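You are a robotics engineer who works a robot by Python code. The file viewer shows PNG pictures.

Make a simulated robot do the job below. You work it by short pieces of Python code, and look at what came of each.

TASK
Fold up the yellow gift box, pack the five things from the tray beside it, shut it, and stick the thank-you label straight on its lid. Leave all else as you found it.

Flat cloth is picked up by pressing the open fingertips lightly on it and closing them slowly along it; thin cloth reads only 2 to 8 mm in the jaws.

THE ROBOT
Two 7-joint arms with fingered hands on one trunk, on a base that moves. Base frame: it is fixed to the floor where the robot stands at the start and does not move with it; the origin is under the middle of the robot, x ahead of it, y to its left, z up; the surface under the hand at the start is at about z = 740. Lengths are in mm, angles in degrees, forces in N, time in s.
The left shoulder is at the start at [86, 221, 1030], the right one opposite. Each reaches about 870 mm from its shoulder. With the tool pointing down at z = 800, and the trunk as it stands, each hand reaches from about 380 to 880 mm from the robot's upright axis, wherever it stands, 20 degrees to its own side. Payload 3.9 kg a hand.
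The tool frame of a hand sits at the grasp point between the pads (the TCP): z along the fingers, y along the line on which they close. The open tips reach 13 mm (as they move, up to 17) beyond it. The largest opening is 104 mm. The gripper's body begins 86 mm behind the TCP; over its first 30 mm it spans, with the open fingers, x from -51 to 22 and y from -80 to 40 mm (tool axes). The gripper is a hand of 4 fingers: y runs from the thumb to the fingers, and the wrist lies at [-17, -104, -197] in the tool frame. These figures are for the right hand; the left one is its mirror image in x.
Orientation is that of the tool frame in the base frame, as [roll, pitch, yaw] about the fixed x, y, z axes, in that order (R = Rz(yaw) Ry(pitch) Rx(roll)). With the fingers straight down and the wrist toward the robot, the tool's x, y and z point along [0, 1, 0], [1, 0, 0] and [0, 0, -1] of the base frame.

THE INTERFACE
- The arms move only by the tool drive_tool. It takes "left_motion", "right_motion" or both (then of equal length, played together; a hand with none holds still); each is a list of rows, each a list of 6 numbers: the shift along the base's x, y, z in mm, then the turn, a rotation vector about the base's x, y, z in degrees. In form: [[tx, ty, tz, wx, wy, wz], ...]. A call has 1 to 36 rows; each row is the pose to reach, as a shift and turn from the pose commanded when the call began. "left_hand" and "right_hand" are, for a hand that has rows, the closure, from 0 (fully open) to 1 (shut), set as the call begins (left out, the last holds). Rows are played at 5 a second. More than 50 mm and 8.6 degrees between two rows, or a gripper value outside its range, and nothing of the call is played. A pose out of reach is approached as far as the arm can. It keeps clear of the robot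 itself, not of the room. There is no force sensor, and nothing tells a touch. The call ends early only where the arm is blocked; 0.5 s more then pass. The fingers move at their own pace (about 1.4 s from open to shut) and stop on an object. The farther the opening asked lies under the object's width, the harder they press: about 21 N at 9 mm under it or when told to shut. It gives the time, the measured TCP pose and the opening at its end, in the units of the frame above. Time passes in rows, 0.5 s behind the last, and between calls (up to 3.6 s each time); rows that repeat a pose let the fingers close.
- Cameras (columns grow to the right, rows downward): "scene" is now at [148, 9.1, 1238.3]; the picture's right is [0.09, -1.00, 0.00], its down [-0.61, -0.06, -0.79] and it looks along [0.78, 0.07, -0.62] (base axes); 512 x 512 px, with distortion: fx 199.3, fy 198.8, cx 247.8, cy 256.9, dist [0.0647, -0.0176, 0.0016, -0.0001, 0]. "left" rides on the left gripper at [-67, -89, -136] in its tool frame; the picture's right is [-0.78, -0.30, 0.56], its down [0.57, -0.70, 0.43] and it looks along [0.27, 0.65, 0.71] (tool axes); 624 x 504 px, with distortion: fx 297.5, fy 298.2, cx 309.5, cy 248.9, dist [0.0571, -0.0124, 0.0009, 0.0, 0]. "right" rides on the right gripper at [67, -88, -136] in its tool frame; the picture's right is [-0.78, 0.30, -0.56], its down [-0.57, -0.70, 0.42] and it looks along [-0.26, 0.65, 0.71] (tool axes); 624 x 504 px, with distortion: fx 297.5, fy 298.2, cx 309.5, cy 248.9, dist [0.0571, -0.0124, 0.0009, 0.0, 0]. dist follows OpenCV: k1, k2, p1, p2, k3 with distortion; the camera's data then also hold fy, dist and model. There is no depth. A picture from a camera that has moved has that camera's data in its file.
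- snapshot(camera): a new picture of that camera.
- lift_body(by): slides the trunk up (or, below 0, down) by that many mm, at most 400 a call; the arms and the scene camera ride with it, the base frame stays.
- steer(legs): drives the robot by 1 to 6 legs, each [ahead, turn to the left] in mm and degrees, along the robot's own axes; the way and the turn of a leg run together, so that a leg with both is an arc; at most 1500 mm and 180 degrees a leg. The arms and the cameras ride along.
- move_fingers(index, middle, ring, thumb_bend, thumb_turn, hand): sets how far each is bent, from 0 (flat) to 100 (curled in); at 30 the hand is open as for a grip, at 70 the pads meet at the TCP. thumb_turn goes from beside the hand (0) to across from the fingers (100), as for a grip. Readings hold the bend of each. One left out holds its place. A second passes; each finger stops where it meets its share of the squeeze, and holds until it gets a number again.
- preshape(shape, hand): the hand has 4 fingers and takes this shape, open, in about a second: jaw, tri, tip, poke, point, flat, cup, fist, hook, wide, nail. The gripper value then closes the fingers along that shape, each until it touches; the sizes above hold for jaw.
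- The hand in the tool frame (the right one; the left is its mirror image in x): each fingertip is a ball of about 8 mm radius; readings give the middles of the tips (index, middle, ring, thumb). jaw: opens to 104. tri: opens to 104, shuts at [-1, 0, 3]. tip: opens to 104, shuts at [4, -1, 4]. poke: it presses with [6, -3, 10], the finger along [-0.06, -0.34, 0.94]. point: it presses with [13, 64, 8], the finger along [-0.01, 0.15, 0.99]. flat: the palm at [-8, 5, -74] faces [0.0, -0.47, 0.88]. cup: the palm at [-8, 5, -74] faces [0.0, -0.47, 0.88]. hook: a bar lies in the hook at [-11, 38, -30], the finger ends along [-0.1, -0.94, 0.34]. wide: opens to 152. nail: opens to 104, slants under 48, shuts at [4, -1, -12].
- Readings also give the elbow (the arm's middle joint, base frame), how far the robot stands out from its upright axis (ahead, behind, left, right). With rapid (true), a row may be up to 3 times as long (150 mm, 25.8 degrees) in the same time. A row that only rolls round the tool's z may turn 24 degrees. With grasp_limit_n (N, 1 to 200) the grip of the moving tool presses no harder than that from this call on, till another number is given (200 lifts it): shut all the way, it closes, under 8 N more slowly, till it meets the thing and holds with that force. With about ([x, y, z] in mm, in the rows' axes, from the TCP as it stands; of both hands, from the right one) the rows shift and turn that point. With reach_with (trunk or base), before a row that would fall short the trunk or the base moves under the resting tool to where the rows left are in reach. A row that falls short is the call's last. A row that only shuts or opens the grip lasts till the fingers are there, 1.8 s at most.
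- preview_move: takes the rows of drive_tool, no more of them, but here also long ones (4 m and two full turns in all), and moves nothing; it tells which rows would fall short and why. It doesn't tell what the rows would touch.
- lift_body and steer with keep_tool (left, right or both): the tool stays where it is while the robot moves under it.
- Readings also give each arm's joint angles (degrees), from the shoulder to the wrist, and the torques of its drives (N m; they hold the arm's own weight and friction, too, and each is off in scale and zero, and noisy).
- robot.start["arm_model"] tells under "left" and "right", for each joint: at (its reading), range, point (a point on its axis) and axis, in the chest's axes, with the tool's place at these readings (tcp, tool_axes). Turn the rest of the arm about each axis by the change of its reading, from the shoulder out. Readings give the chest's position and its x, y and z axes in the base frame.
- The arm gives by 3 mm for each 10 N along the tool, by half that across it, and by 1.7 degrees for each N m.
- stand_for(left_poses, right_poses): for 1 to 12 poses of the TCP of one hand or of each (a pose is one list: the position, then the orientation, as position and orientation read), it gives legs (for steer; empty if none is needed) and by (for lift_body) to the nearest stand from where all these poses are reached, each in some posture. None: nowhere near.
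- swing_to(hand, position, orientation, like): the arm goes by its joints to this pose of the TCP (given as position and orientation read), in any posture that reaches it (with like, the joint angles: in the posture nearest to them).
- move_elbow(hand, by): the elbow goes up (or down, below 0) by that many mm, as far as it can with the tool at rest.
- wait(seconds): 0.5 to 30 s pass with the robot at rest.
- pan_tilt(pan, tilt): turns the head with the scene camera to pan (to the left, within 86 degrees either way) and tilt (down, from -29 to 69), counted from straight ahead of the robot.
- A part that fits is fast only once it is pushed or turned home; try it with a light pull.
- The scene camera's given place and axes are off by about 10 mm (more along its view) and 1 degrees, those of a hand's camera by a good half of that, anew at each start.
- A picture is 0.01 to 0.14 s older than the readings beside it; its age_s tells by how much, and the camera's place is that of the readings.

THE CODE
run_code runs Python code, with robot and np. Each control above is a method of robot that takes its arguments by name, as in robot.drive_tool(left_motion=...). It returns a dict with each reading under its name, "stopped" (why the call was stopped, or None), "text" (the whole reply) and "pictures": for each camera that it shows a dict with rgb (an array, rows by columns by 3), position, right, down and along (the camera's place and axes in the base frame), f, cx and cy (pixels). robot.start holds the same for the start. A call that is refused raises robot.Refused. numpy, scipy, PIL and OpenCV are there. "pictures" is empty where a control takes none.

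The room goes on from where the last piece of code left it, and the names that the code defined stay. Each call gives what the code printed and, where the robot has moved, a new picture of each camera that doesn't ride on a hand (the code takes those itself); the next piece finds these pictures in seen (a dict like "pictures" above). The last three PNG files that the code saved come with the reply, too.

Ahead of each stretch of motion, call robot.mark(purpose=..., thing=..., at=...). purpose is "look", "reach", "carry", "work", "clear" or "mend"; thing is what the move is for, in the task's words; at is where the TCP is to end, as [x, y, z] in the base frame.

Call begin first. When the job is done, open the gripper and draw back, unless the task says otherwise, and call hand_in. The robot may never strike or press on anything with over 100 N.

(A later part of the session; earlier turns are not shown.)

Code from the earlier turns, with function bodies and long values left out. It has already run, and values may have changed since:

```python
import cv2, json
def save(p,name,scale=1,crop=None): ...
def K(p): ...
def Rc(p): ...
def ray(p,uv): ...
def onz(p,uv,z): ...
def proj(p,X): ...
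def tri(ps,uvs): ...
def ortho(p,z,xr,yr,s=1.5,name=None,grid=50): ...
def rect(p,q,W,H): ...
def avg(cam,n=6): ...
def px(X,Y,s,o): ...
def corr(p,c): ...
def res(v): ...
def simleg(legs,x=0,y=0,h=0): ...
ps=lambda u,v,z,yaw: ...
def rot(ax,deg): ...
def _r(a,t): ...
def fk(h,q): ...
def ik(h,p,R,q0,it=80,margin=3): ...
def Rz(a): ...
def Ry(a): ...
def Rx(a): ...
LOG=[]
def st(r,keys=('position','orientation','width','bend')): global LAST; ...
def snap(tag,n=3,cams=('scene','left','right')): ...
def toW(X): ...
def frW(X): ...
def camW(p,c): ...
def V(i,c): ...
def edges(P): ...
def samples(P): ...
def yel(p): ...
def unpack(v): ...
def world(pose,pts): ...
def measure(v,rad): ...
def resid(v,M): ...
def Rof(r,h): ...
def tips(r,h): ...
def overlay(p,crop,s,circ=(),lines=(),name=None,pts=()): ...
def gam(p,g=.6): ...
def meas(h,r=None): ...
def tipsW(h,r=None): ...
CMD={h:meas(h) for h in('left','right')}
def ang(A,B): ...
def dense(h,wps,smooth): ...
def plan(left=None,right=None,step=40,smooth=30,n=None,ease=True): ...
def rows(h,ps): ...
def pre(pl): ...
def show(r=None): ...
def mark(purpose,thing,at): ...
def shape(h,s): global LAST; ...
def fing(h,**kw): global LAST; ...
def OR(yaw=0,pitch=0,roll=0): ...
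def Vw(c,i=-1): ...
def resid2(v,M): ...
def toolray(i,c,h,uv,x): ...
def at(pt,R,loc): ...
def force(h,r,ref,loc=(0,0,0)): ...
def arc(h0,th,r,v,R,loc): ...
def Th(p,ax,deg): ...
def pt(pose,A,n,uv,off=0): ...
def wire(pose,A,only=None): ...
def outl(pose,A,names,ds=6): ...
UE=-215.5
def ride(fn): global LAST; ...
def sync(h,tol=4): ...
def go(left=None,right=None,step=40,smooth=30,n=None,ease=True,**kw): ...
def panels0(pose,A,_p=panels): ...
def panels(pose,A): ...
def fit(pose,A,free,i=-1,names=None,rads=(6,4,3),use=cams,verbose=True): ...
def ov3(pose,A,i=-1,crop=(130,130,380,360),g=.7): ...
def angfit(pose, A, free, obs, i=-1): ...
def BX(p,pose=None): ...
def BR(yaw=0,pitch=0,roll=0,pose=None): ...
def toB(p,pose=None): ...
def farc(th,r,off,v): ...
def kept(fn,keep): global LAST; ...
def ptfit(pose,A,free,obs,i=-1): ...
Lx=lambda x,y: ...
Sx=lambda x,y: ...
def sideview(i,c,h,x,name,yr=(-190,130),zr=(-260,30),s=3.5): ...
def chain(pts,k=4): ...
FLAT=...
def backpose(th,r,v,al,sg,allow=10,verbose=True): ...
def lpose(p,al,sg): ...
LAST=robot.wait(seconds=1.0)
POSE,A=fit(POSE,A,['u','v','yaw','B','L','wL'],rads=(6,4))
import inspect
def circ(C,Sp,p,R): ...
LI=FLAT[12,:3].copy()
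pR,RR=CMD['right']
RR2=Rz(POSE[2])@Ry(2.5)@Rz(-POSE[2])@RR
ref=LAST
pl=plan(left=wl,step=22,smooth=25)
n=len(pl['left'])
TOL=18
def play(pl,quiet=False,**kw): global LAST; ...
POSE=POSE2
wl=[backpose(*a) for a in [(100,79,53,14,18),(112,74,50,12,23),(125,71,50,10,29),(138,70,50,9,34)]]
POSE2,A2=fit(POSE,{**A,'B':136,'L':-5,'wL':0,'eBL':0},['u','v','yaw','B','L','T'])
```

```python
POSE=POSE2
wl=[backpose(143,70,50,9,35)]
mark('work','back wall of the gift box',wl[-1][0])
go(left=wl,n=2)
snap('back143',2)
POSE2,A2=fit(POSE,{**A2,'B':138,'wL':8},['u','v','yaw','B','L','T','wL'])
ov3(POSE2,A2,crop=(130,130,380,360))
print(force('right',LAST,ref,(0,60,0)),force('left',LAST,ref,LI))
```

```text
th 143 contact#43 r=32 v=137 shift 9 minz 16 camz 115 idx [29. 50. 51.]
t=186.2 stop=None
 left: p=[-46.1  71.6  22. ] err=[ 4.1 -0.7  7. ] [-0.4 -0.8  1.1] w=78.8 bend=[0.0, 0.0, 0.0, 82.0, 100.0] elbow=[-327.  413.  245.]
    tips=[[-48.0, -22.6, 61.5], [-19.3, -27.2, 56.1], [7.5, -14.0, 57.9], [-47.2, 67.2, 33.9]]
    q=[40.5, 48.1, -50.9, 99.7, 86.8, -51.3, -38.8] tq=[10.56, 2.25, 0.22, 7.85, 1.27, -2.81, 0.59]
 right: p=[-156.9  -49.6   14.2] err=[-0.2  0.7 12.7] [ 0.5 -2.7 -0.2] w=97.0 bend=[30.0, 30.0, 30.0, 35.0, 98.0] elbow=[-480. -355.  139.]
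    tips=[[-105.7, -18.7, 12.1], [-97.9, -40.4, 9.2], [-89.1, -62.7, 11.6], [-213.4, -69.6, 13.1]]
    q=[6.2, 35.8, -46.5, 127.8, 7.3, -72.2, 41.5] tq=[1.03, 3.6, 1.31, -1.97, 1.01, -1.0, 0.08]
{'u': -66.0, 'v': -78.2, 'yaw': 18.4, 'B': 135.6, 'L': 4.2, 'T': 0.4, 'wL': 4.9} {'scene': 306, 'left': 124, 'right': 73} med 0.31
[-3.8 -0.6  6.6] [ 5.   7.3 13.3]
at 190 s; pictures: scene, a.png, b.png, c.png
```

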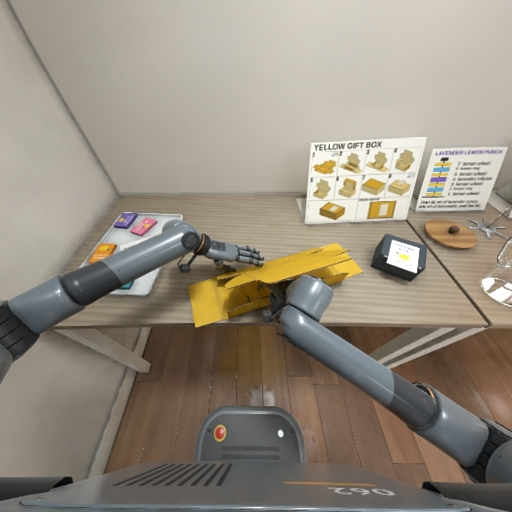

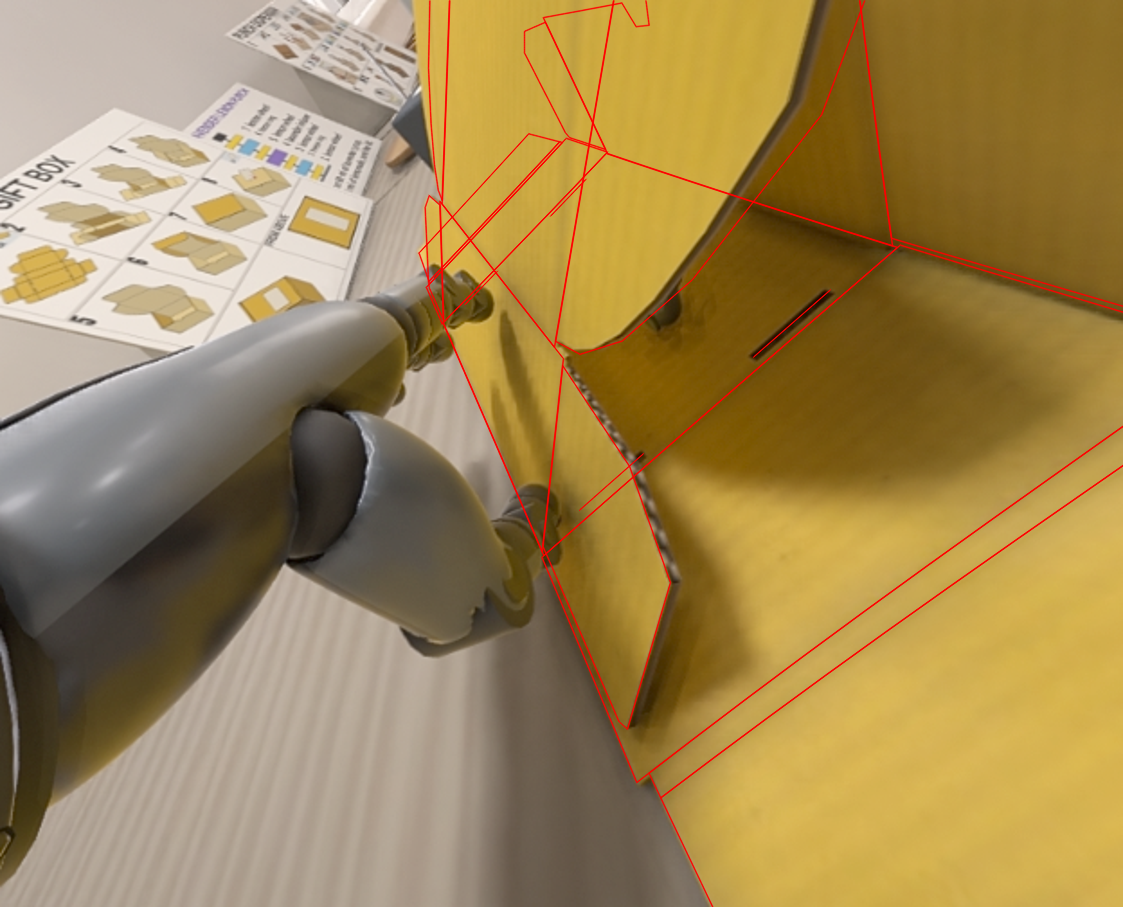

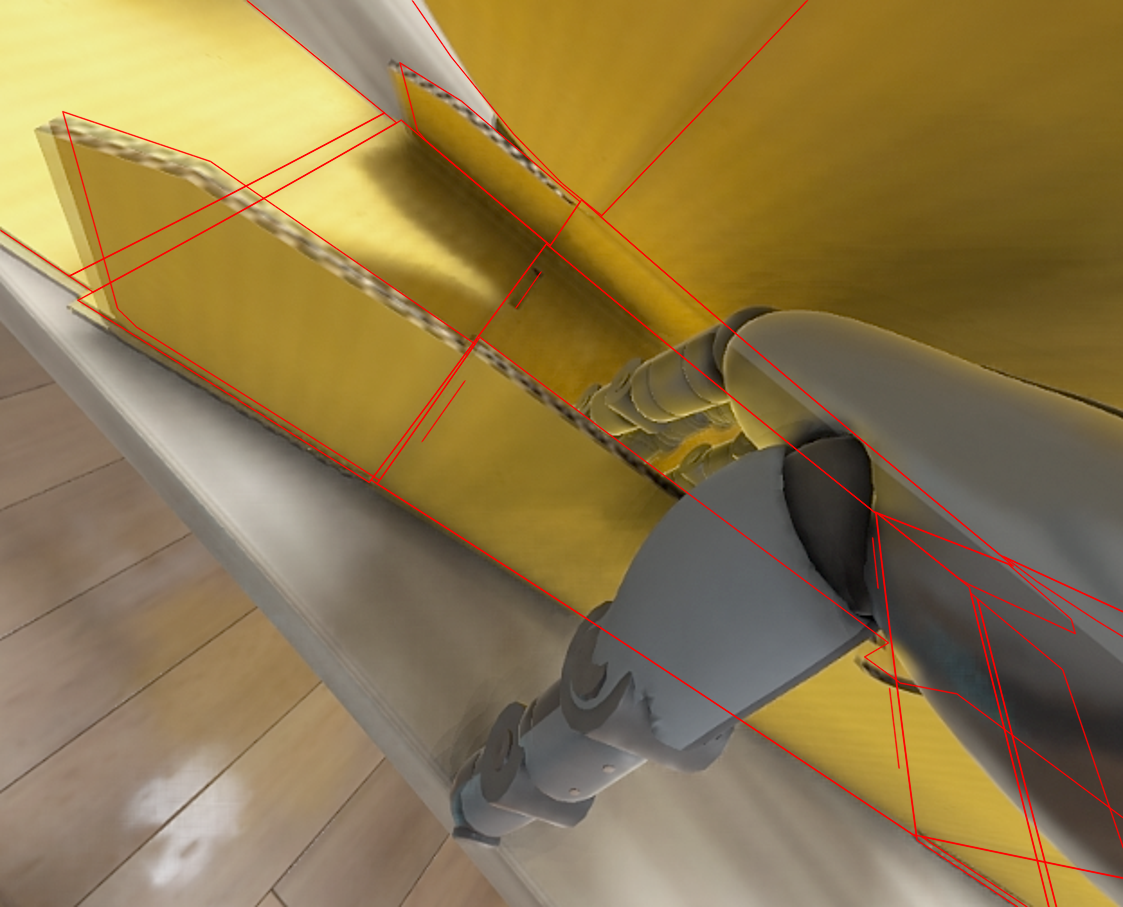

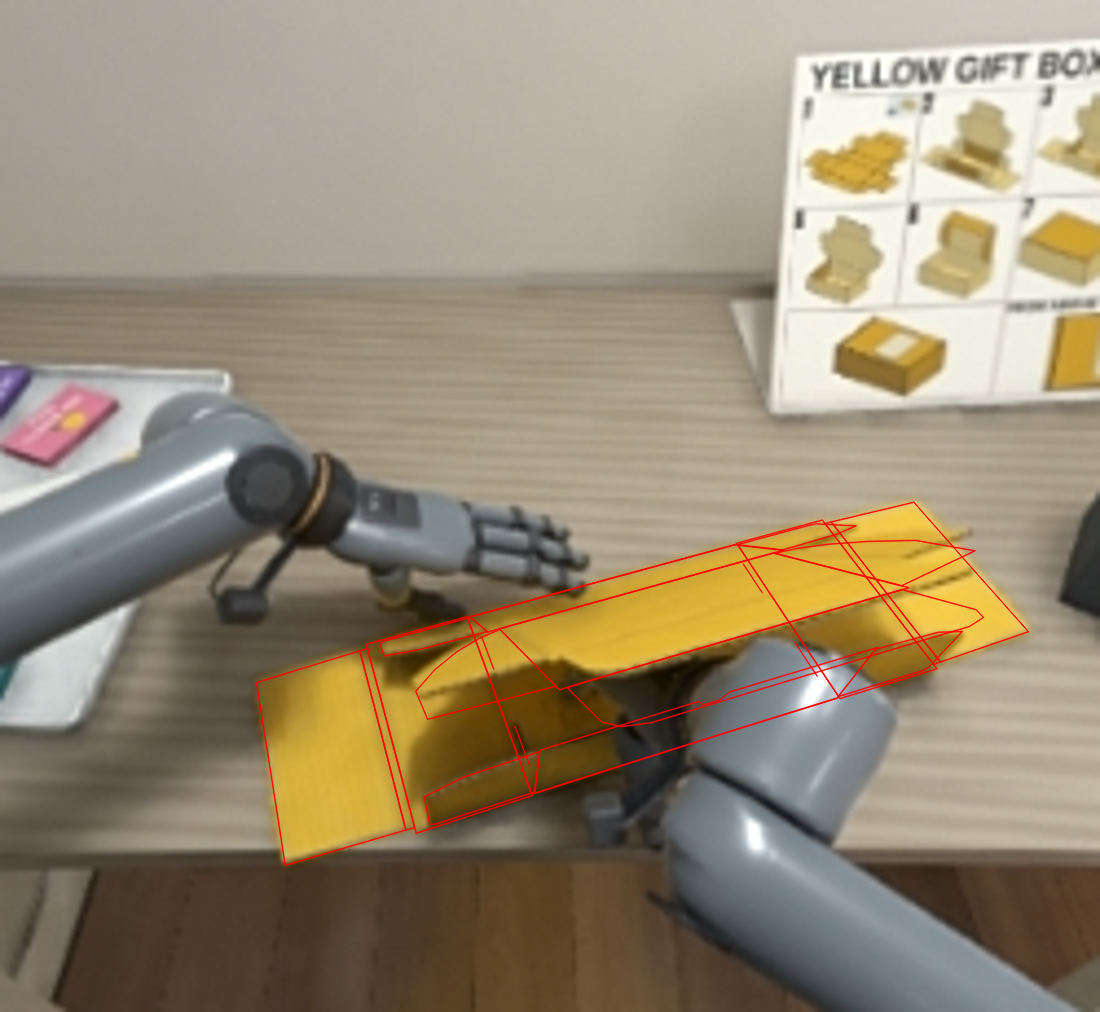

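```python
snap('pre-release',1)
POSE,A=fit(POSE2,{**A2,'B':137,'L':-3,'T':-1,'wL':6},['u','v','yaw'])
wl=[backpose(*a) for a in [(125,68,52,10,33),(108,64,56,12,33),(92,60,62,13,34),(78,55,80,13,36),(74,48,130,12,39),(74,42,168,10,40)]]
mark('clear','back wall of the gift box',wl[-1][0])
pl=plan(left=wl,step=30,smooth=20);n=len(pl['left'])
# right hand waits till the wall is free, then lifts and shifts along the front wall
k=[i for i,(p,R) in enumerate(pl['left']) if toB(p+R@LI)[0]>99][0];print(n,k)
pR,RR=CMD['right'];bR=toB(meas('right')[0]);print('right in box',bR)
RRn=BR(3,-1,0);print(RR.round(2),RRn.round(2))
RRn=RR
wr=[(pR+[0,0,21],RR),(BX([-84,-14,23]),RRn)]
pr=plan(right=wr,n=n-k,smooth=15)['right']
pl['right']=[(pR,RR)]*k+pr
print(pre(pl)[:200])
print(np.array([np.r_[toB(a[0]+a[1]@LI),toB(b[0])] for a,b in zip(pl['left'],pl['right'])]).round())
```

```text
{'u': -65.3, 'v': -81.7, 'yaw': 19.3} {'scene': 308, 'left': 109, 'right': 93} med 0.27
th 125 contact#12 r=68 v=52 shift 9 minz 25 camz 119 idx [48. 52. 62.]
th 108 contact#12 r=64 v=56 shift 9 minz 27 camz 122 idx [68. 56. 65.]
th 92 contact#12 r=60 v=62 shift 9 minz 26 camz 122 idx [86. 62. 61.]
th 78 contact#12 r=55 v=80 shift 9 minz 20 camz 121 idx [100.  80.  53.]
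th 74 contact#12 r=48 v=130 shift 6 minz 18 camz 124 idx [ 99. 130.  45.]
th 74 contact#12 r=42 v=168 shift -1 minz 15 camz 123 idx [ 91. 168.  42.]
8 4
right in box [-75.83318495  60.69413726  14.21924124]
[[-0.33  0.94 -0.06]
 [ 0.94  0.34  0.04]
 [ 0.05 -0.04 -1.  ]] [[-0.38  0.92 -0.02]
 [ 0.92  0.38 -0.01]
 [ 0.   -0.02 -1.  ]]
every row is in reach
left fingertips at the last pose, as now bent (base frame): [[446.0, 353.0, 786.0], [475.0, 352.0, 780.0], [499.0, 369.0, 782.0], [430.0, 441.0, 767.0]]
right fingertips at the l
[[ 46.  52.  60. -76.  60.   2.]
 [ 68.  56.  64. -76.  60.   2.]
 [ 88.  65.  60. -76.  60.   2.]
 [ 99.  84.  53. -76.  60.   2.]
 [ 99. 108.  49. -76.  58.  20.]
 [ 98. 131.  45. -79.  33.  23.]
 [ 94. 154.  43. -82.   7.  23.]
 [ 91. 168.  42. -84. -14.  23.]]
at 194 s; pictures: scene
```

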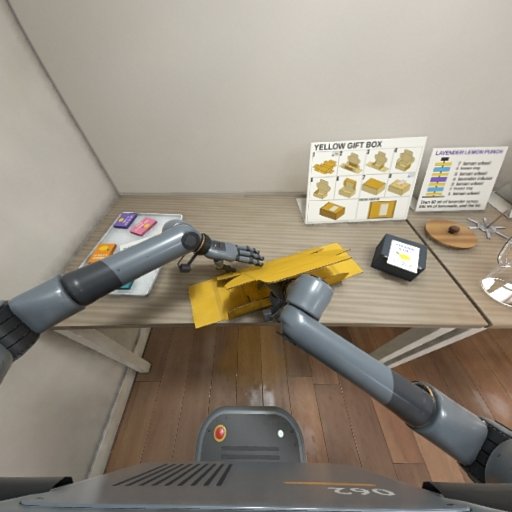

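```python
wl=[backpose(*a,allow=0) for a in [(125,68,52,10,33),(108,64,56,12,33),(92,60,62,13,34),(76,55,78,13,36),(70,48,128,12,39),(70,44,168,10,40)]]
mark('clear','back wall of the gift box',wl[-1][0])
pl=plan(left=wl,n=11,smooth=20);n=11
k=[i for i,(p,R) in enumerate(pl['left']) if toB(p+R@LI)[0]>99][0]
RRn=BR(0,-1,0)
wr=[(pR+[0,0,22],RR),(BX([-84,-12,24]),RRn)]
pl['right']=[(pR,RR)]*k+plan(right=wr,n=n-k,smooth=12)['right']
print(np.array([np.r_[toB(a[0]+a[1]@LI),toB(b[0])] for a,b in zip(pl['left'],pl['right'])]).round())
assert pre(pl).startswith('every')
play(pl)
snap('back released',2)
POSE,A=fit(POSE,{**A,'B':80,'L':0,'T':0,'wL':0,'eBL':0},['u','v','yaw','B','L','F'])
ov3(POSE,A,crop=(130,130,380,360))
```

```text
th 125 contact#12 r=68 v=52 shift 9 minz 25 camz 119 idx [48. 52. 62.]
th 108 contact#12 r=64 v=56 shift 9 minz 27 camz 122 idx [68. 56. 65.]
th 92 contact#12 r=60 v=62 shift 9 minz 26 camz 122 idx [86. 62. 61.]
th 76 contact#12 r=55 v=78 shift 9 minz 20 camz 120 idx [102.  78.  52.]
th 70 contact#2 r=88 v=178 shift 10 minz 15 camz 121 idx [105. 128.  43.]
th 70 contact#5 r=65 v=196 shift 10 minz 13 camz 120 idx [104. 168.  39.]
[[ 41.  52.  57. -76.  60.   2.]
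 [ 56.  54.  63. -76.  60.   2.]
 [ 72.  57.  64. -76.  60.   2.]
 [ 87.  64.  60. -76.  60.   2.]
 [ 98.  75.  54. -76.  60.   2.]
 [102.  91.  50. -76.  60.  14.]
 [104. 108.  46. -77.  52.  24.]
 [105. 126.  43. -79.  35.  24.]
 [105. 143.  41. -81.  17.  24.]
 [104. 159.  40. -83.   0.  24.]
 [104. 168.  39. -84. -12.  24.]]
t=197.1 stop=None
 left: p=[-22.3 208.6  12.9] err=[-0.5  0.2  1.4] [-0.1  0.1  0.4] w=71.4 bend=[0.0, 0.0, 0.0, 81.0, 100.0] elbow=[-347.  450.  271.]
    tips=[[-22.9, 111.1, 43.8], [5.6, 107.2, 37.2], [32.5, 120.3, 39.3], [-24.5, 195.7, 28.6]]
    q=[39.2, 56.6, -45.4, 90.9, 98.4, -60.4, -54.7] tq=[20.41, 5.76, 9.07, 4.04, -0.14, 0.3, 0.34]
 right: p=[-139.7 -121.7   26.3] err=[ 0.9 -0.8  2.3] [-0.   0.4  0.1] w=97.0 bend=[30.0, 30.0, 30.0, 35.0, 98.0] elbow=[-489. -395.  165.]
    tips=[[-88.5, -90.9, 22.0], [-80.1, -112.5, 21.6], [-71.8, -134.9, 23.6], [-196.1, -141.8, 26.9]]
    q=[4.1, 44.8, -37.1, 130.8, 17.6, -71.0, 35.8] tq=[6.95, 3.04, 5.7, 6.28, -1.3, 0.58, 0.08]
{'u': -66.0, 'v': -78.3, 'yaw': 19.7, 'B': 77.2, 'L': -4.1, 'F': 67.5} {'scene': 315, 'left': 133, 'right': 53} med 0.23
at 201 s; pictures: scene, a.png, b.png, c.png
```

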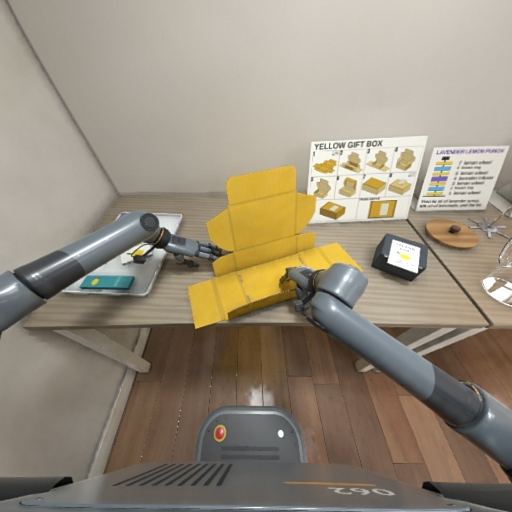

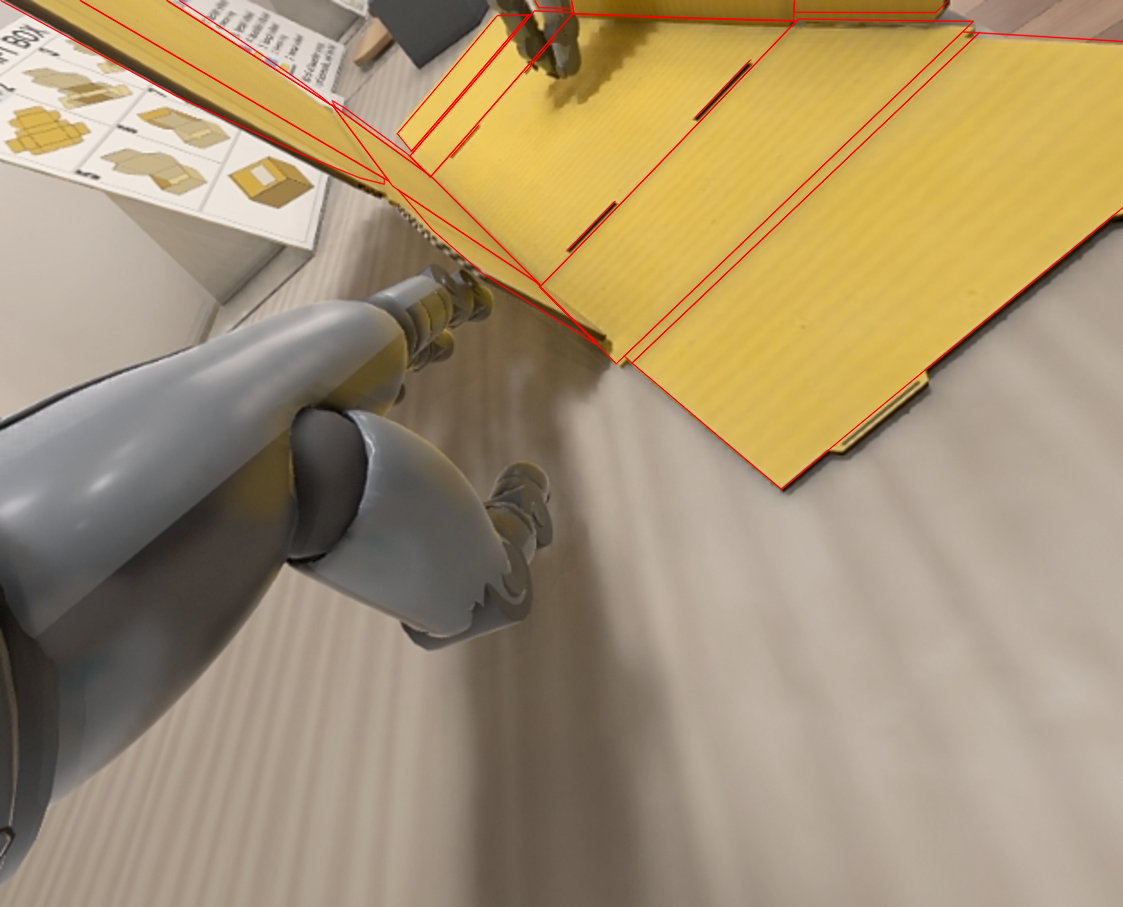

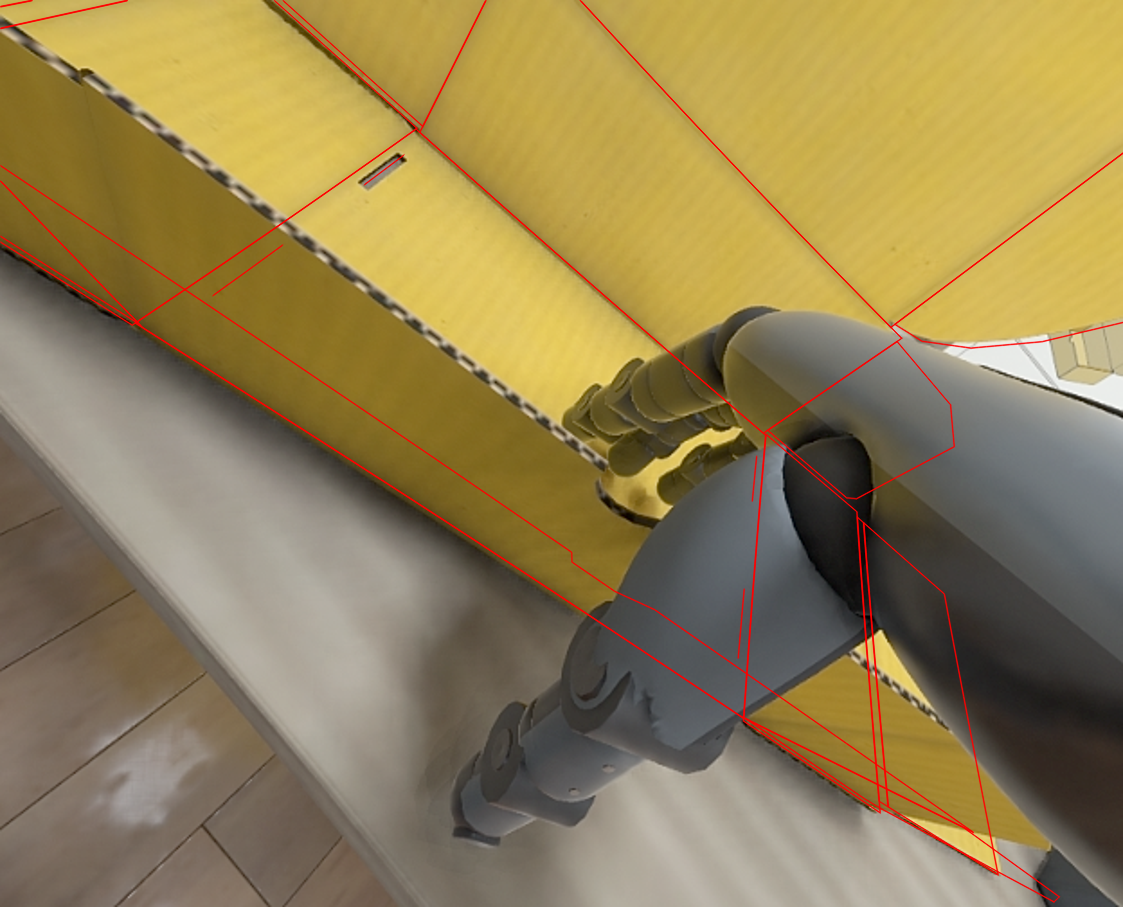

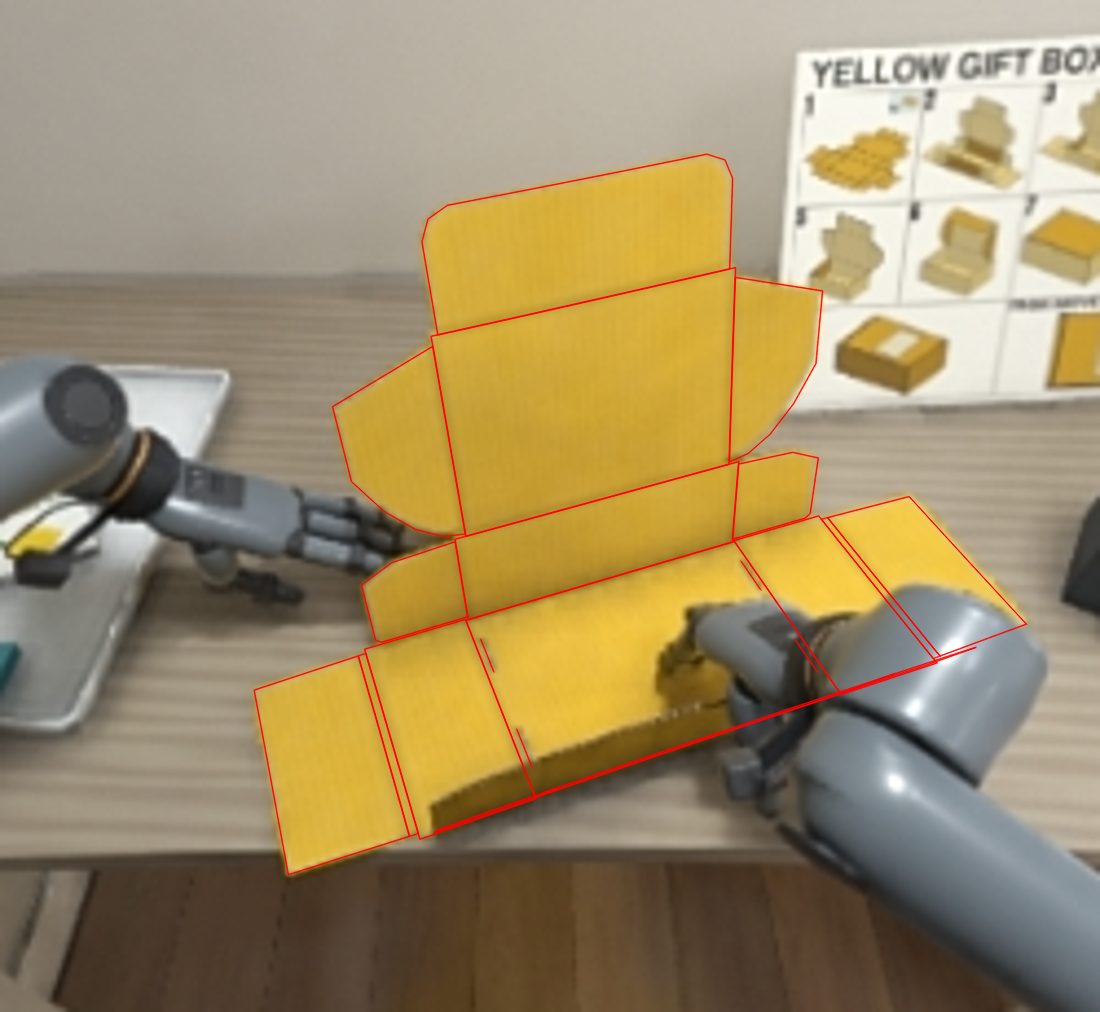

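```python
A.update(F=84,B=77,L=-4,T=0,wL=0,eBL=0)
FLAT[31:44,:3]+=np.linspace(0,1,13)[:,None]*(((tipsW('left')[3]-meas('left')[0])@meas('left')[1])-FLAT[43,:3])
print(FLAT[43])
PP=[POSE[0]-9,POSE[1]-3.5,POSE[2]+5.2]
l1=at(BX([67,173,40]),BR(-90-8,2),LI)
mark('work','back left ear of the gift box',l1[0])
pl=plan(left=[l1],n=4)
hold=(BX([-81,-14,-2],PP),BR(-2,-3.5,0,pose=PP))
pr=plan(right=[(hold[0]+[0,0,26],hold[1])],n=4)['right']
pl['left']+=[pl['left'][-1]]*3
pl['right']=pr+[(hold[0]+[0,0,z_],hold[1]) for z_ in(16,7,0)]
assert pre(pl).startswith('every');refR=LAST
TOL=22
play(pl)
snap('turned',2)
POSE,A=fit(PP,{**A,'eBL':5},['u','v','yaw','B','L'])
ov3(POSE,A,crop=(130,130,380,360))
print(force('right',LAST,refR,(0,60,0)),[round(UE-pt(POSE,A,n_,q_)[0]) for n_,q_ in(('iL',(-73.3,287.6)),('oL',(-80.5,202)))],toB(tipsW('right')).round())
```

```text
[ -4.4  12.9 -15.2   8. ]
t=204.3 stop=None
 left: p=[-63.  202.1  13.4] err=[ 1.4 -2.   0.8] [-0.4 -0.2  0.2] w=71.2 bend=[0.0, 0.0, 0.0, 81.0, 100.0] elbow=[-378.  472.  277.]
    tips=[[-60.0, 104.8, 44.7], [-31.4, 101.9, 38.2], [-5.0, 116.1, 40.4], [-64.8, 189.2, 29.1]]
    q=[32.9, 62.4, -44.7, 102.7, 95.4, -54.9, -47.8] tq=[17.93, 5.93, 9.37, 4.36, -0.14, 0.49, 0.31]
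 right: p=[-142.2 -128.3   13.9] err=[ 0.4  0.4 15.9] [ 0.5 -3.4 -0.2] w=96.3 bend=[30.0, 31.0, 30.0, 35.0, 98.0] elbow=[-499. -400.  166.]
    tips=[[-92.7, -94.8, 10.6], [-84.7, -115.9, 9.1], [-73.6, -137.7, 13.0], [-197.4, -151.5, 13.2]]
    q=[2.5, 46.2, -37.0, 129.4, 18.1, -66.1, 32.1] tq=[-0.72, 4.5, -1.22, -1.99, 1.87, -1.13, 0.01]
{'u': -73.8, 'v': -85.9, 'yaw': 25.5, 'B': 76.3, 'L': -2.8} {'scene': 312, 'left': 119, 'right': 13} med 0.37
[-6.6 -6.4 24.9] [48, 18] [[ -21.    0.   11.]
 [ -23.  -22.    9.]
 [ -22.  -47.   13.]
 [-140.   -6.   13.]]
at 208 s; pictures: scene, a.png, b.png, c.png
```

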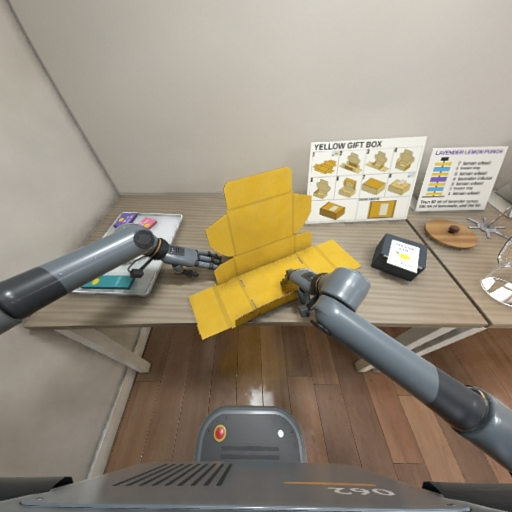

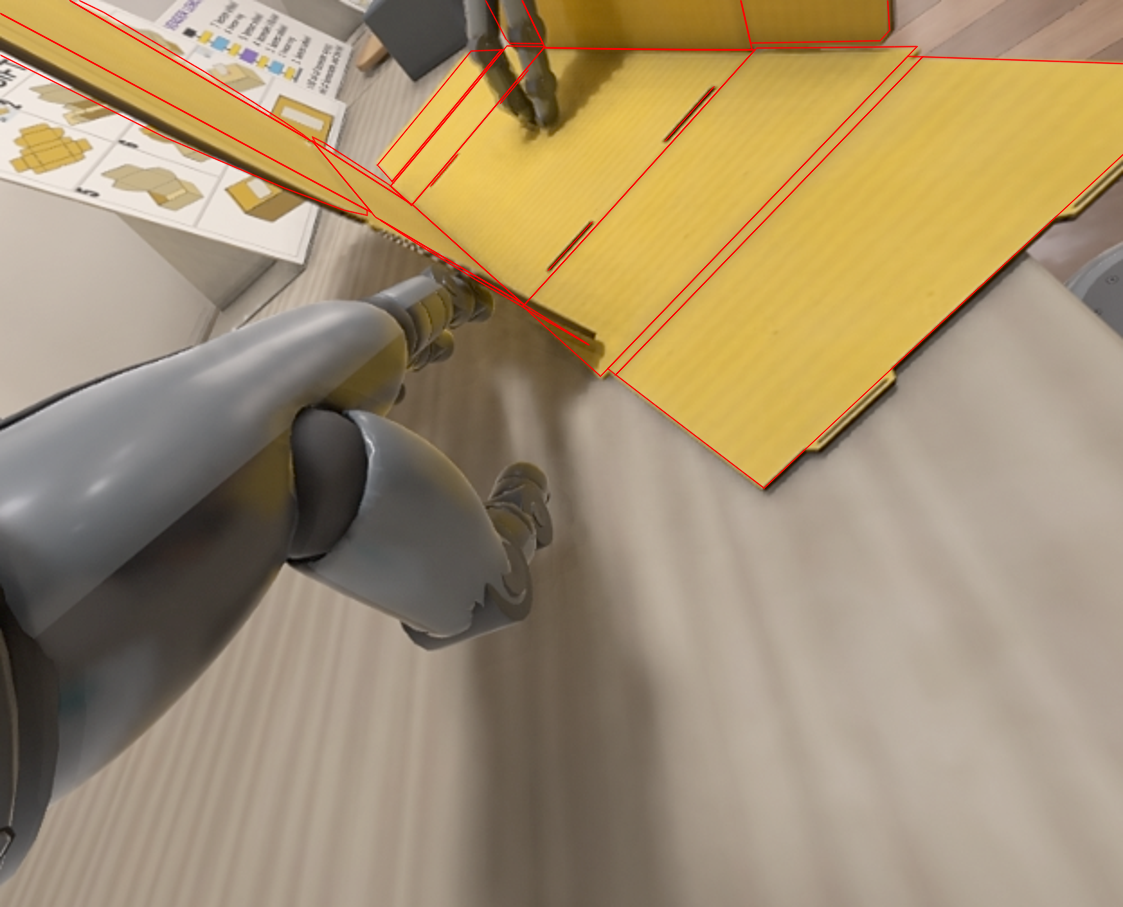

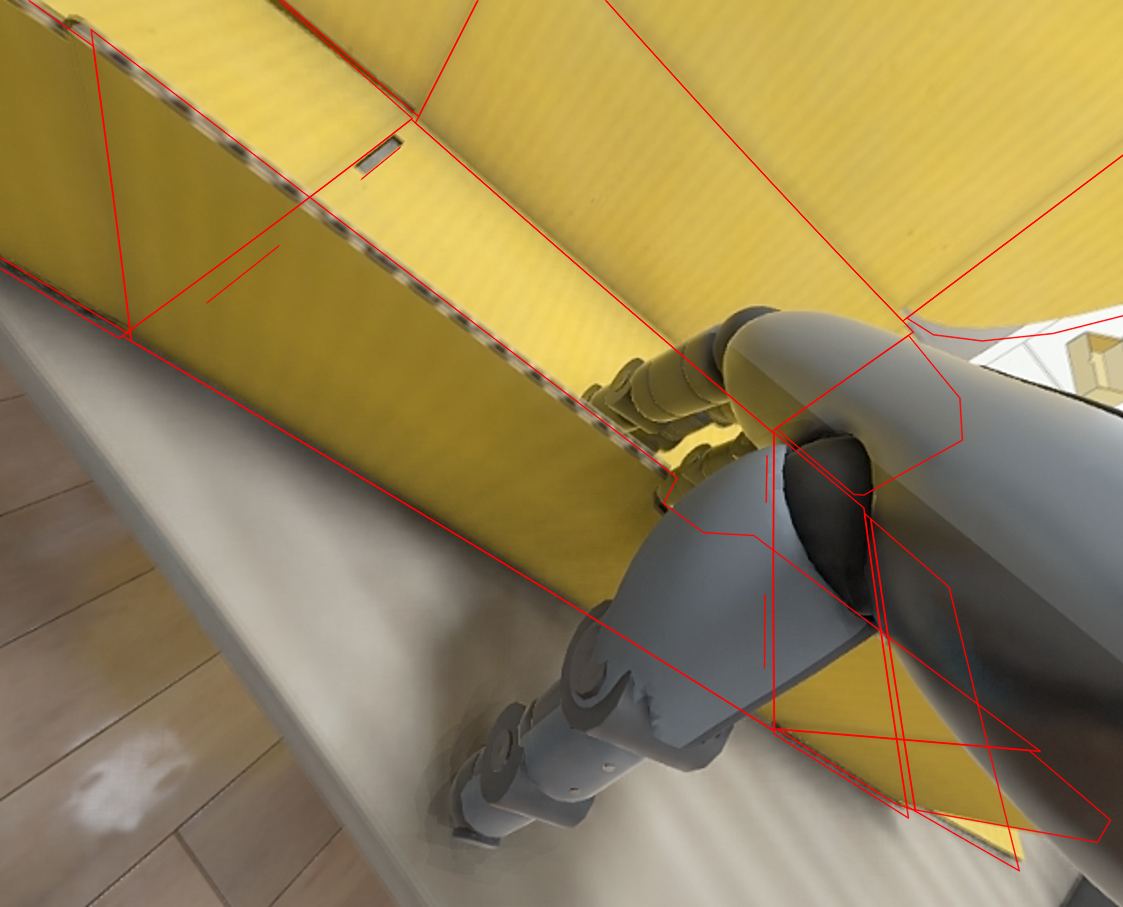

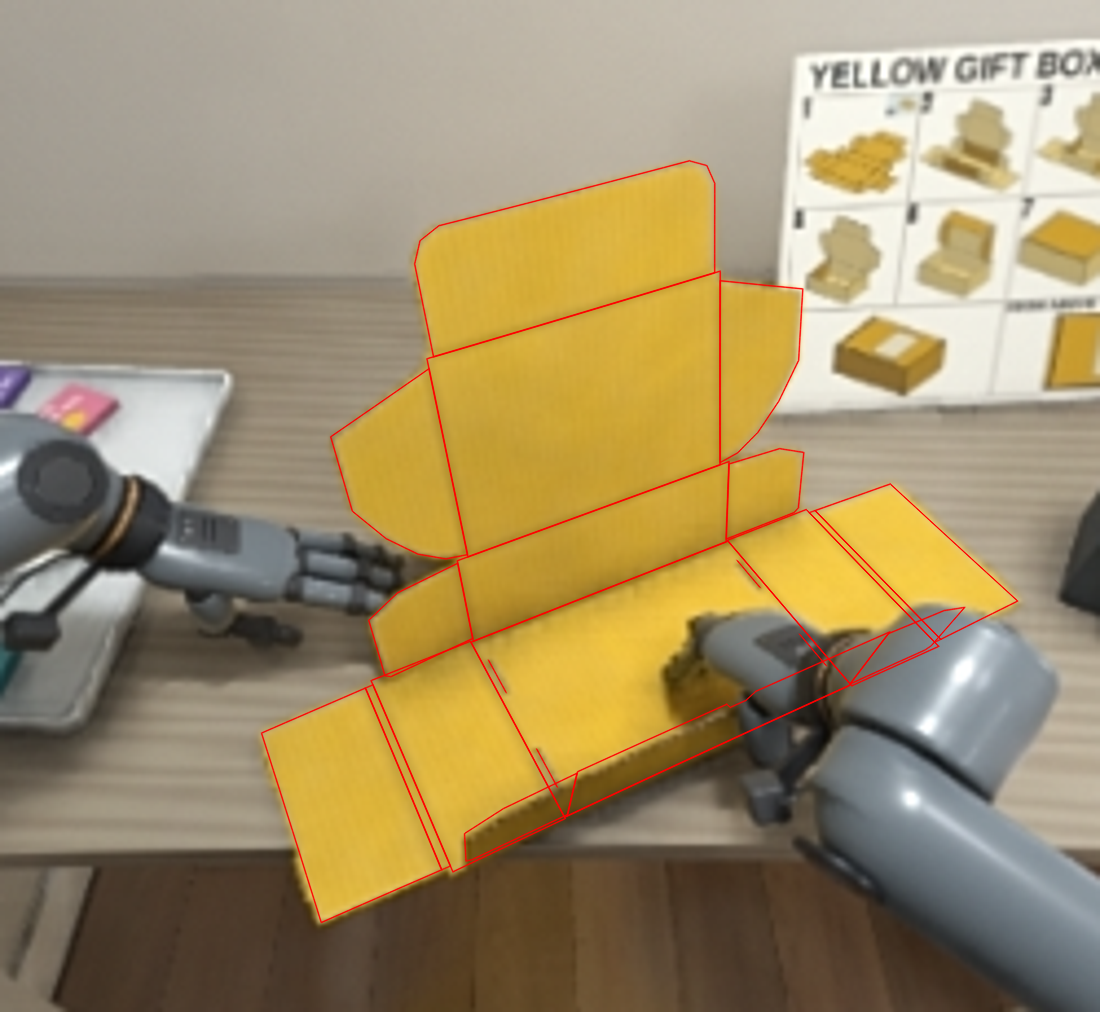

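```python
def polyd(Q,G):
    G=np.array(G,float);d=np.full(len(Q),1e9)
    for a,b in zip(G,np.roll(G,-1,0)):
        t=np.clip((Q-a)@(b-a)/((b-a)@(b-a)),0,1);d=np.minimum(d,np.linalg.norm(Q-a-t[:,None]*(b-a),axis=1))
    ins=np.array([cv2.pointPolygonTest(G.astype(np.float32),(float(q[0]),float(q[1])),False)>=0 for q in Q])
    return np.where(ins,0,d)
def clr(Sp,p,R,pose,A,lim=12):
    X=Sp[:,:3]@R.T+p;TT,G=panels(pose,A);out={}
    for n,g in G.items():
        if n not in TT or n=='slots':continue
        Q=(X-TT[n][:3,3])@TT[n][:3,:3];d=np.hypot(polyd(Q[:,:2],g),Q[:,2]+.85)-Sp[:,3]-.85;k=d.argmin()
        if d[k]<lim:out[n]=(int(k),round(float(d[k]),1))
    d=np.hypot(np.maximum(UE-X[:,0],0),np.maximum(X[:,2],0))-Sp[:,3];k=d.argmin()
    if d[k]<lim:out['table']=(int(k),round(float(d[k]),1))
    return out
def earpose(ear,th,wall,k,r,z,R,Sp,gap=0,pose=None,verbose=True):
    pose=pose or POSE;a={**A,ear:th,ear[1]:wall};su=1 if ear[1]=='B' else -1;sv=1 if ear[2]=='L' else -1
    f=lambda h:pt(pose,a,ear,(su*(79.5+h),sv*(118+r)),-1.7-Sp[k,3]-gap)
    h=(z-f(0)[2])/(f(1)[2]-f(0)[2]);c=f(h);ps=at(c,R,Sp[k,:3])
    if verbose:print(ear,th,'h',round(h),toB(c,pose).round(),clr(Sp,*ps,pose,a))
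    return ps
O=lambda al,pi=0,ro=0:BR(-90-al,pi,ro)
eb=[earpose('eBL',th,w,k,r,z,O(al),FLAT) for th,w,k,r,z,al in[(30,81,12,56,40,6),(58,80,12,60,39,3),(78,78,21,50,34,0),(95,76,21,62,34,-2),(118,72,30,52,35,-3),(141,67,30,55,35,-4)]]
Aend={**A,'eBL':84}
tr=[at(BX(p),O(al),FLAT[30,:3]) for p,al in[([28,135,38],-4),([-20,205,44],-4),([-80,222,44],-6),([-103,200,40],-8)]]
for ps in tr:print('tr',clr(FLAT,*ps,POSE,Aend))
A_=A;A=Aend
ef=[earpose('eFL',th,w,k,r,z,O(al),FLAT,gap=g) for th,w,k,r,z,al,g in[(0,84,30,58,38,-8,4),(30,88,30,56,36,-6,0),(58,87,30,60,36,-3,0),(78,85,21,50,34,0,0),(95,83,21,62,34,2,0),(118,79,12,52,38,3,0),(141,74,12,55,38,4,0)]]
A=A_
pl=plan(left=eb+tr+ef,step=45,smooth=8);print(len(pl['left']));print(pre(pl)[:1200])
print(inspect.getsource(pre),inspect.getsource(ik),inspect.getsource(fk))
print([(j['range']) for j in robot.start['arm_model']['left']['joints']] if 'joints' in robot.start['arm_model']['left'] else robot.start['arm_model']['left'])
```

```text
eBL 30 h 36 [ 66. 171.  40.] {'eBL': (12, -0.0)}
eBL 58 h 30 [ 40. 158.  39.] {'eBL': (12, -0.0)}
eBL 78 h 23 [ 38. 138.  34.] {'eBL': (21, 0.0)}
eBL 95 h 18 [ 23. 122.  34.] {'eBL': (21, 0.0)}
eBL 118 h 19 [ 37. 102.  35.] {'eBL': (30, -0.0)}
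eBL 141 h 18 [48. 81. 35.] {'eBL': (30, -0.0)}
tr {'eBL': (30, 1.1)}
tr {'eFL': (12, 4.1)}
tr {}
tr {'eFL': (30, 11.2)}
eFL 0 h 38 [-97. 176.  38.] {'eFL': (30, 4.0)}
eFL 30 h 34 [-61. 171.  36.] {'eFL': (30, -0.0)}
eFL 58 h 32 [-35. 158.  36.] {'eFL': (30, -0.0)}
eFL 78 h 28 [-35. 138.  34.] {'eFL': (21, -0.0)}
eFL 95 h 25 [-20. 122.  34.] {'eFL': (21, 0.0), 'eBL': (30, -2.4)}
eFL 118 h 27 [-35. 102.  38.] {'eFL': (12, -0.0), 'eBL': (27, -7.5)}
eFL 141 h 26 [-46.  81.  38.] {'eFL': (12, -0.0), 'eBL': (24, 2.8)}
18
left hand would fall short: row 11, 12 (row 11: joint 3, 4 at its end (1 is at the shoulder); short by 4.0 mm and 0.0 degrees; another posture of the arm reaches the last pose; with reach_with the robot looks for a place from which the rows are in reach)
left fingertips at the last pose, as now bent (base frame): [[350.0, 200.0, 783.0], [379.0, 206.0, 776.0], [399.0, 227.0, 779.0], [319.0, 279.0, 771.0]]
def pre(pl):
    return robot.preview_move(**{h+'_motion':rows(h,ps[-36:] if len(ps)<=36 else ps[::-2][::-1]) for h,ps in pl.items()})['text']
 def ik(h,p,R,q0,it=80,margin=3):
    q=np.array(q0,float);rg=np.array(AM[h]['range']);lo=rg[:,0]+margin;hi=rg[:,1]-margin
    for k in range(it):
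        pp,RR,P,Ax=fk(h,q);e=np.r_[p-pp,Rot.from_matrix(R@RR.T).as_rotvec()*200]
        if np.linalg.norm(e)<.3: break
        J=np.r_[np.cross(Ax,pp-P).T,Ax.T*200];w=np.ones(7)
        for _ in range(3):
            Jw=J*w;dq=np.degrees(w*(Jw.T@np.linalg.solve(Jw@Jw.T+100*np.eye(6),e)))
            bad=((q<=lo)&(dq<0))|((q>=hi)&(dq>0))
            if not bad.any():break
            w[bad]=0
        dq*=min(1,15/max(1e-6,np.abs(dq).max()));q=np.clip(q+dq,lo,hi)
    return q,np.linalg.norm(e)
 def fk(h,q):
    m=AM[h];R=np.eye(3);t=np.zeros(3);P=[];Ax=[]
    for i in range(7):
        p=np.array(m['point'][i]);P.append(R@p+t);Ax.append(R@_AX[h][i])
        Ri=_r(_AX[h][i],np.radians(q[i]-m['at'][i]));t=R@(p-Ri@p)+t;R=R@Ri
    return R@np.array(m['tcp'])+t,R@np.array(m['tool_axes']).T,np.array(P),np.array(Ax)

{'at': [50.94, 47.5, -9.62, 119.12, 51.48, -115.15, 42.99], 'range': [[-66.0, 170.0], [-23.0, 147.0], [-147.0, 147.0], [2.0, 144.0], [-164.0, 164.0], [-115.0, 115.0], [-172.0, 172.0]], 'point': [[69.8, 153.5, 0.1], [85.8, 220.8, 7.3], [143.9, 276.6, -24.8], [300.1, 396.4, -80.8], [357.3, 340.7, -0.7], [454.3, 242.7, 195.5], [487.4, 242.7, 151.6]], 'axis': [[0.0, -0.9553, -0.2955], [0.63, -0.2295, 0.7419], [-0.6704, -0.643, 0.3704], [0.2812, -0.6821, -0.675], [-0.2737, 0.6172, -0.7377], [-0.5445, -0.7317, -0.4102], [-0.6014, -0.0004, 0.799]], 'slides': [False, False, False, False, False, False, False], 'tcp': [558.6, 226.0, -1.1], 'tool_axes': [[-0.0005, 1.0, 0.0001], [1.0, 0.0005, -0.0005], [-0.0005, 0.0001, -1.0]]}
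at 210 s; pictures: scene
```

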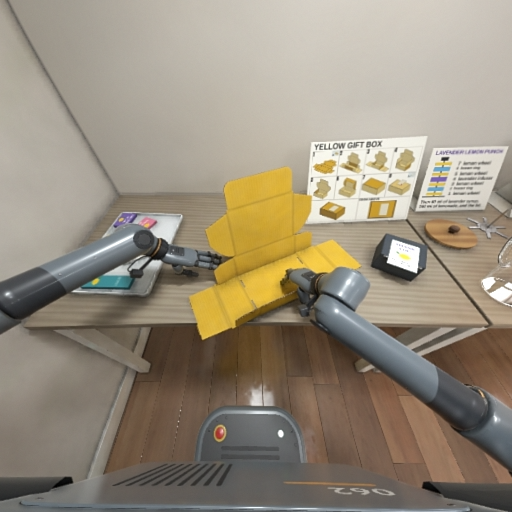

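```python
tr=[at(BX(p),O(al),FLAT[30,:3]) for p,al in[([26,135,38],-2),([-15,208,44],3),([-78,222,44],8),([-104,200,40],9)]]
for ps in tr:print('tr',clr(FLAT,*ps,POSE,Aend))
A_=A;A=Aend
ef=[earpose('eFL',th,w,k,r,z,O(al),FLAT,gap=g) for th,w,k,r,z,al,g in[(0,84,30,58,38,9,6),(30,88,30,56,36,6,0),(58,87,30,60,36,3,0),(78,85,21,50,34,1,0),(95,83,21,62,34,0,0),(118,79,12,52,38,-2,0),(141,74,12,55,38,-3,0)]]
A=A_
pl=plan(left=eb+tr+ef,step=45,smooth=8);print(len(pl['left']));print(pre(pl)[:400])
for i,L in enumerate(LOG):
    r=L['r']
    for h in('left','right'):
        if r.get(h+'_shape') in('wide',):print(i,L['tag'],h,r[h+'_shape'],r[h+'_bend'],r[h+'_fingertips'],r[h+'_width'])
WT=np.array([11,86,-14.])
def tryposes(h,ws):
    rws=rows(h,ws);return robot.preview_move(**{h+'_motion':rws})['text'][:500]
print(tryposes('left',[at(BX([-20,240,60]),O(0,15),WT),at([-260,170,20],OR(-40,40),WT),at([-228,140,-13],OR(-30,48),WT),at([-225,135,50],OR(-35,40),WT),at(BX([0,170,128]),O(-10,20),WT),at(BX([0,60,100]),O(0,10),WT)]))
```

```text
tr {'eBL': (30, 0.9)}
tr {}
tr {}
tr {}
eFL 0 h 38 [-99. 176.  38.] {'eFL': (28, 2.8)}
eFL 30 h 34 [-61. 171.  36.] {'eFL': (30, 0.0)}
eFL 58 h 32 [-35. 158.  36.] {'eFL': (30, -0.0)}
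eFL 78 h 28 [-35. 138.  34.] {'eFL': (21, -0.0)}
eFL 95 h 25 [-20. 122.  34.] {'eFL': (21, 0.0), 'eBL': (30, -1.5)}
eFL 118 h 27 [-35. 102.  38.] {'eFL': (12, -0.0), 'eBL': (27, -8.0)}
eFL 141 h 26 [-46.  81.  38.] {'eFL': (12, -0.0), 'eBL': (25, 6.3)}
17
every row is in reach
left fingertips at the last pose, as now bent (base frame): [[350.0, 200.0, 783.0], [378.0, 209.0, 776.0], [395.0, 233.0, 779.0], [310.0, 275.0, 771.0]]
every row is in reach
left fingertips at the last pose, as now bent (base frame): [[382.0, 185.0, 857.0], [411.0, 192.0, 851.0], [429.0, 215.0, 853.0], [347.0, 259.0, 830.0]]
at 213 s; pictures: scene
```

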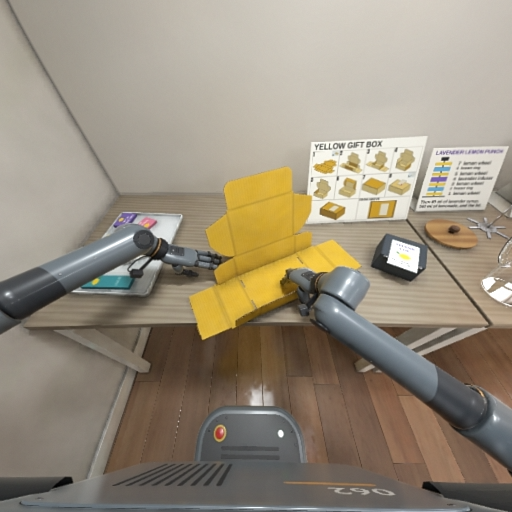

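```python
mark('work','back left ear of the gift box',eb[-1][0]);refL=LAST
go(left=eb,step=26,smooth=8)
snap('eBL over',2)
POSE2,A2=fit(POSE,{**A,'B':69},['u','v','yaw','B','L']);A2['eBL']=138
ov3(POSE2,A2,crop=(130,130,380,360));print(toB(tipsW('left')).round())
```

```text
t=216.5 stop=None
 left: p=[-144.9   72.    13.3] err=[ 0.4 -0.2  1.3] [-0.2 -0.5  0.5] w=71.2 bend=[0.0, 0.0, 0.0, 81.0, 100.0] elbow=[-397.  449.  221.]
    tips=[[-111.6, -20.5, 41.2], [-83.0, -15.4, 32.8], [-62.8, 7.3, 37.1], [-142.4, 58.7, 28.6]]
    q=[25.3, 53.9, -53.9, 125.2, 45.6, -52.8, 8.0] tq=[13.34, 3.92, 7.6, 6.68, -0.69, 1.05, 0.32]
 right: p=[-138.5 -124.8   15.6] err=[ 4.1  3.8 17.6] [ 0.7 -3.4  0.2] w=96.8 bend=[30.0, 30.0, 30.0, 35.0, 98.0] elbow=[-496. -401.  167.]
    tips=[[-89.2, -91.0, 12.5], [-79.4, -111.9, 11.5], [-69.9, -133.8, 14.7], [-193.5, -148.5, 14.8]]
    q=[3.0, 46.0, -37.0, 129.1, 18.4, -65.9, 31.8] tq=[-3.19, 6.18, -2.32, -1.49, 2.25, -2.58, -0.07]
{'u': -74.0, 'v': -84.5, 'yaw': 25.4, 'B': 67.7, 'L': -0.2} {'scene': 291, 'left': 98, 'right': 46} med 0.25
[[ -6.  75.  41.]
 [ 22.  68.  33.]
 [ 50.  79.  37.]
 [  0. 160.  29.]]
at 220 s; pictures: scene, a.png, b.png, c.png
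```

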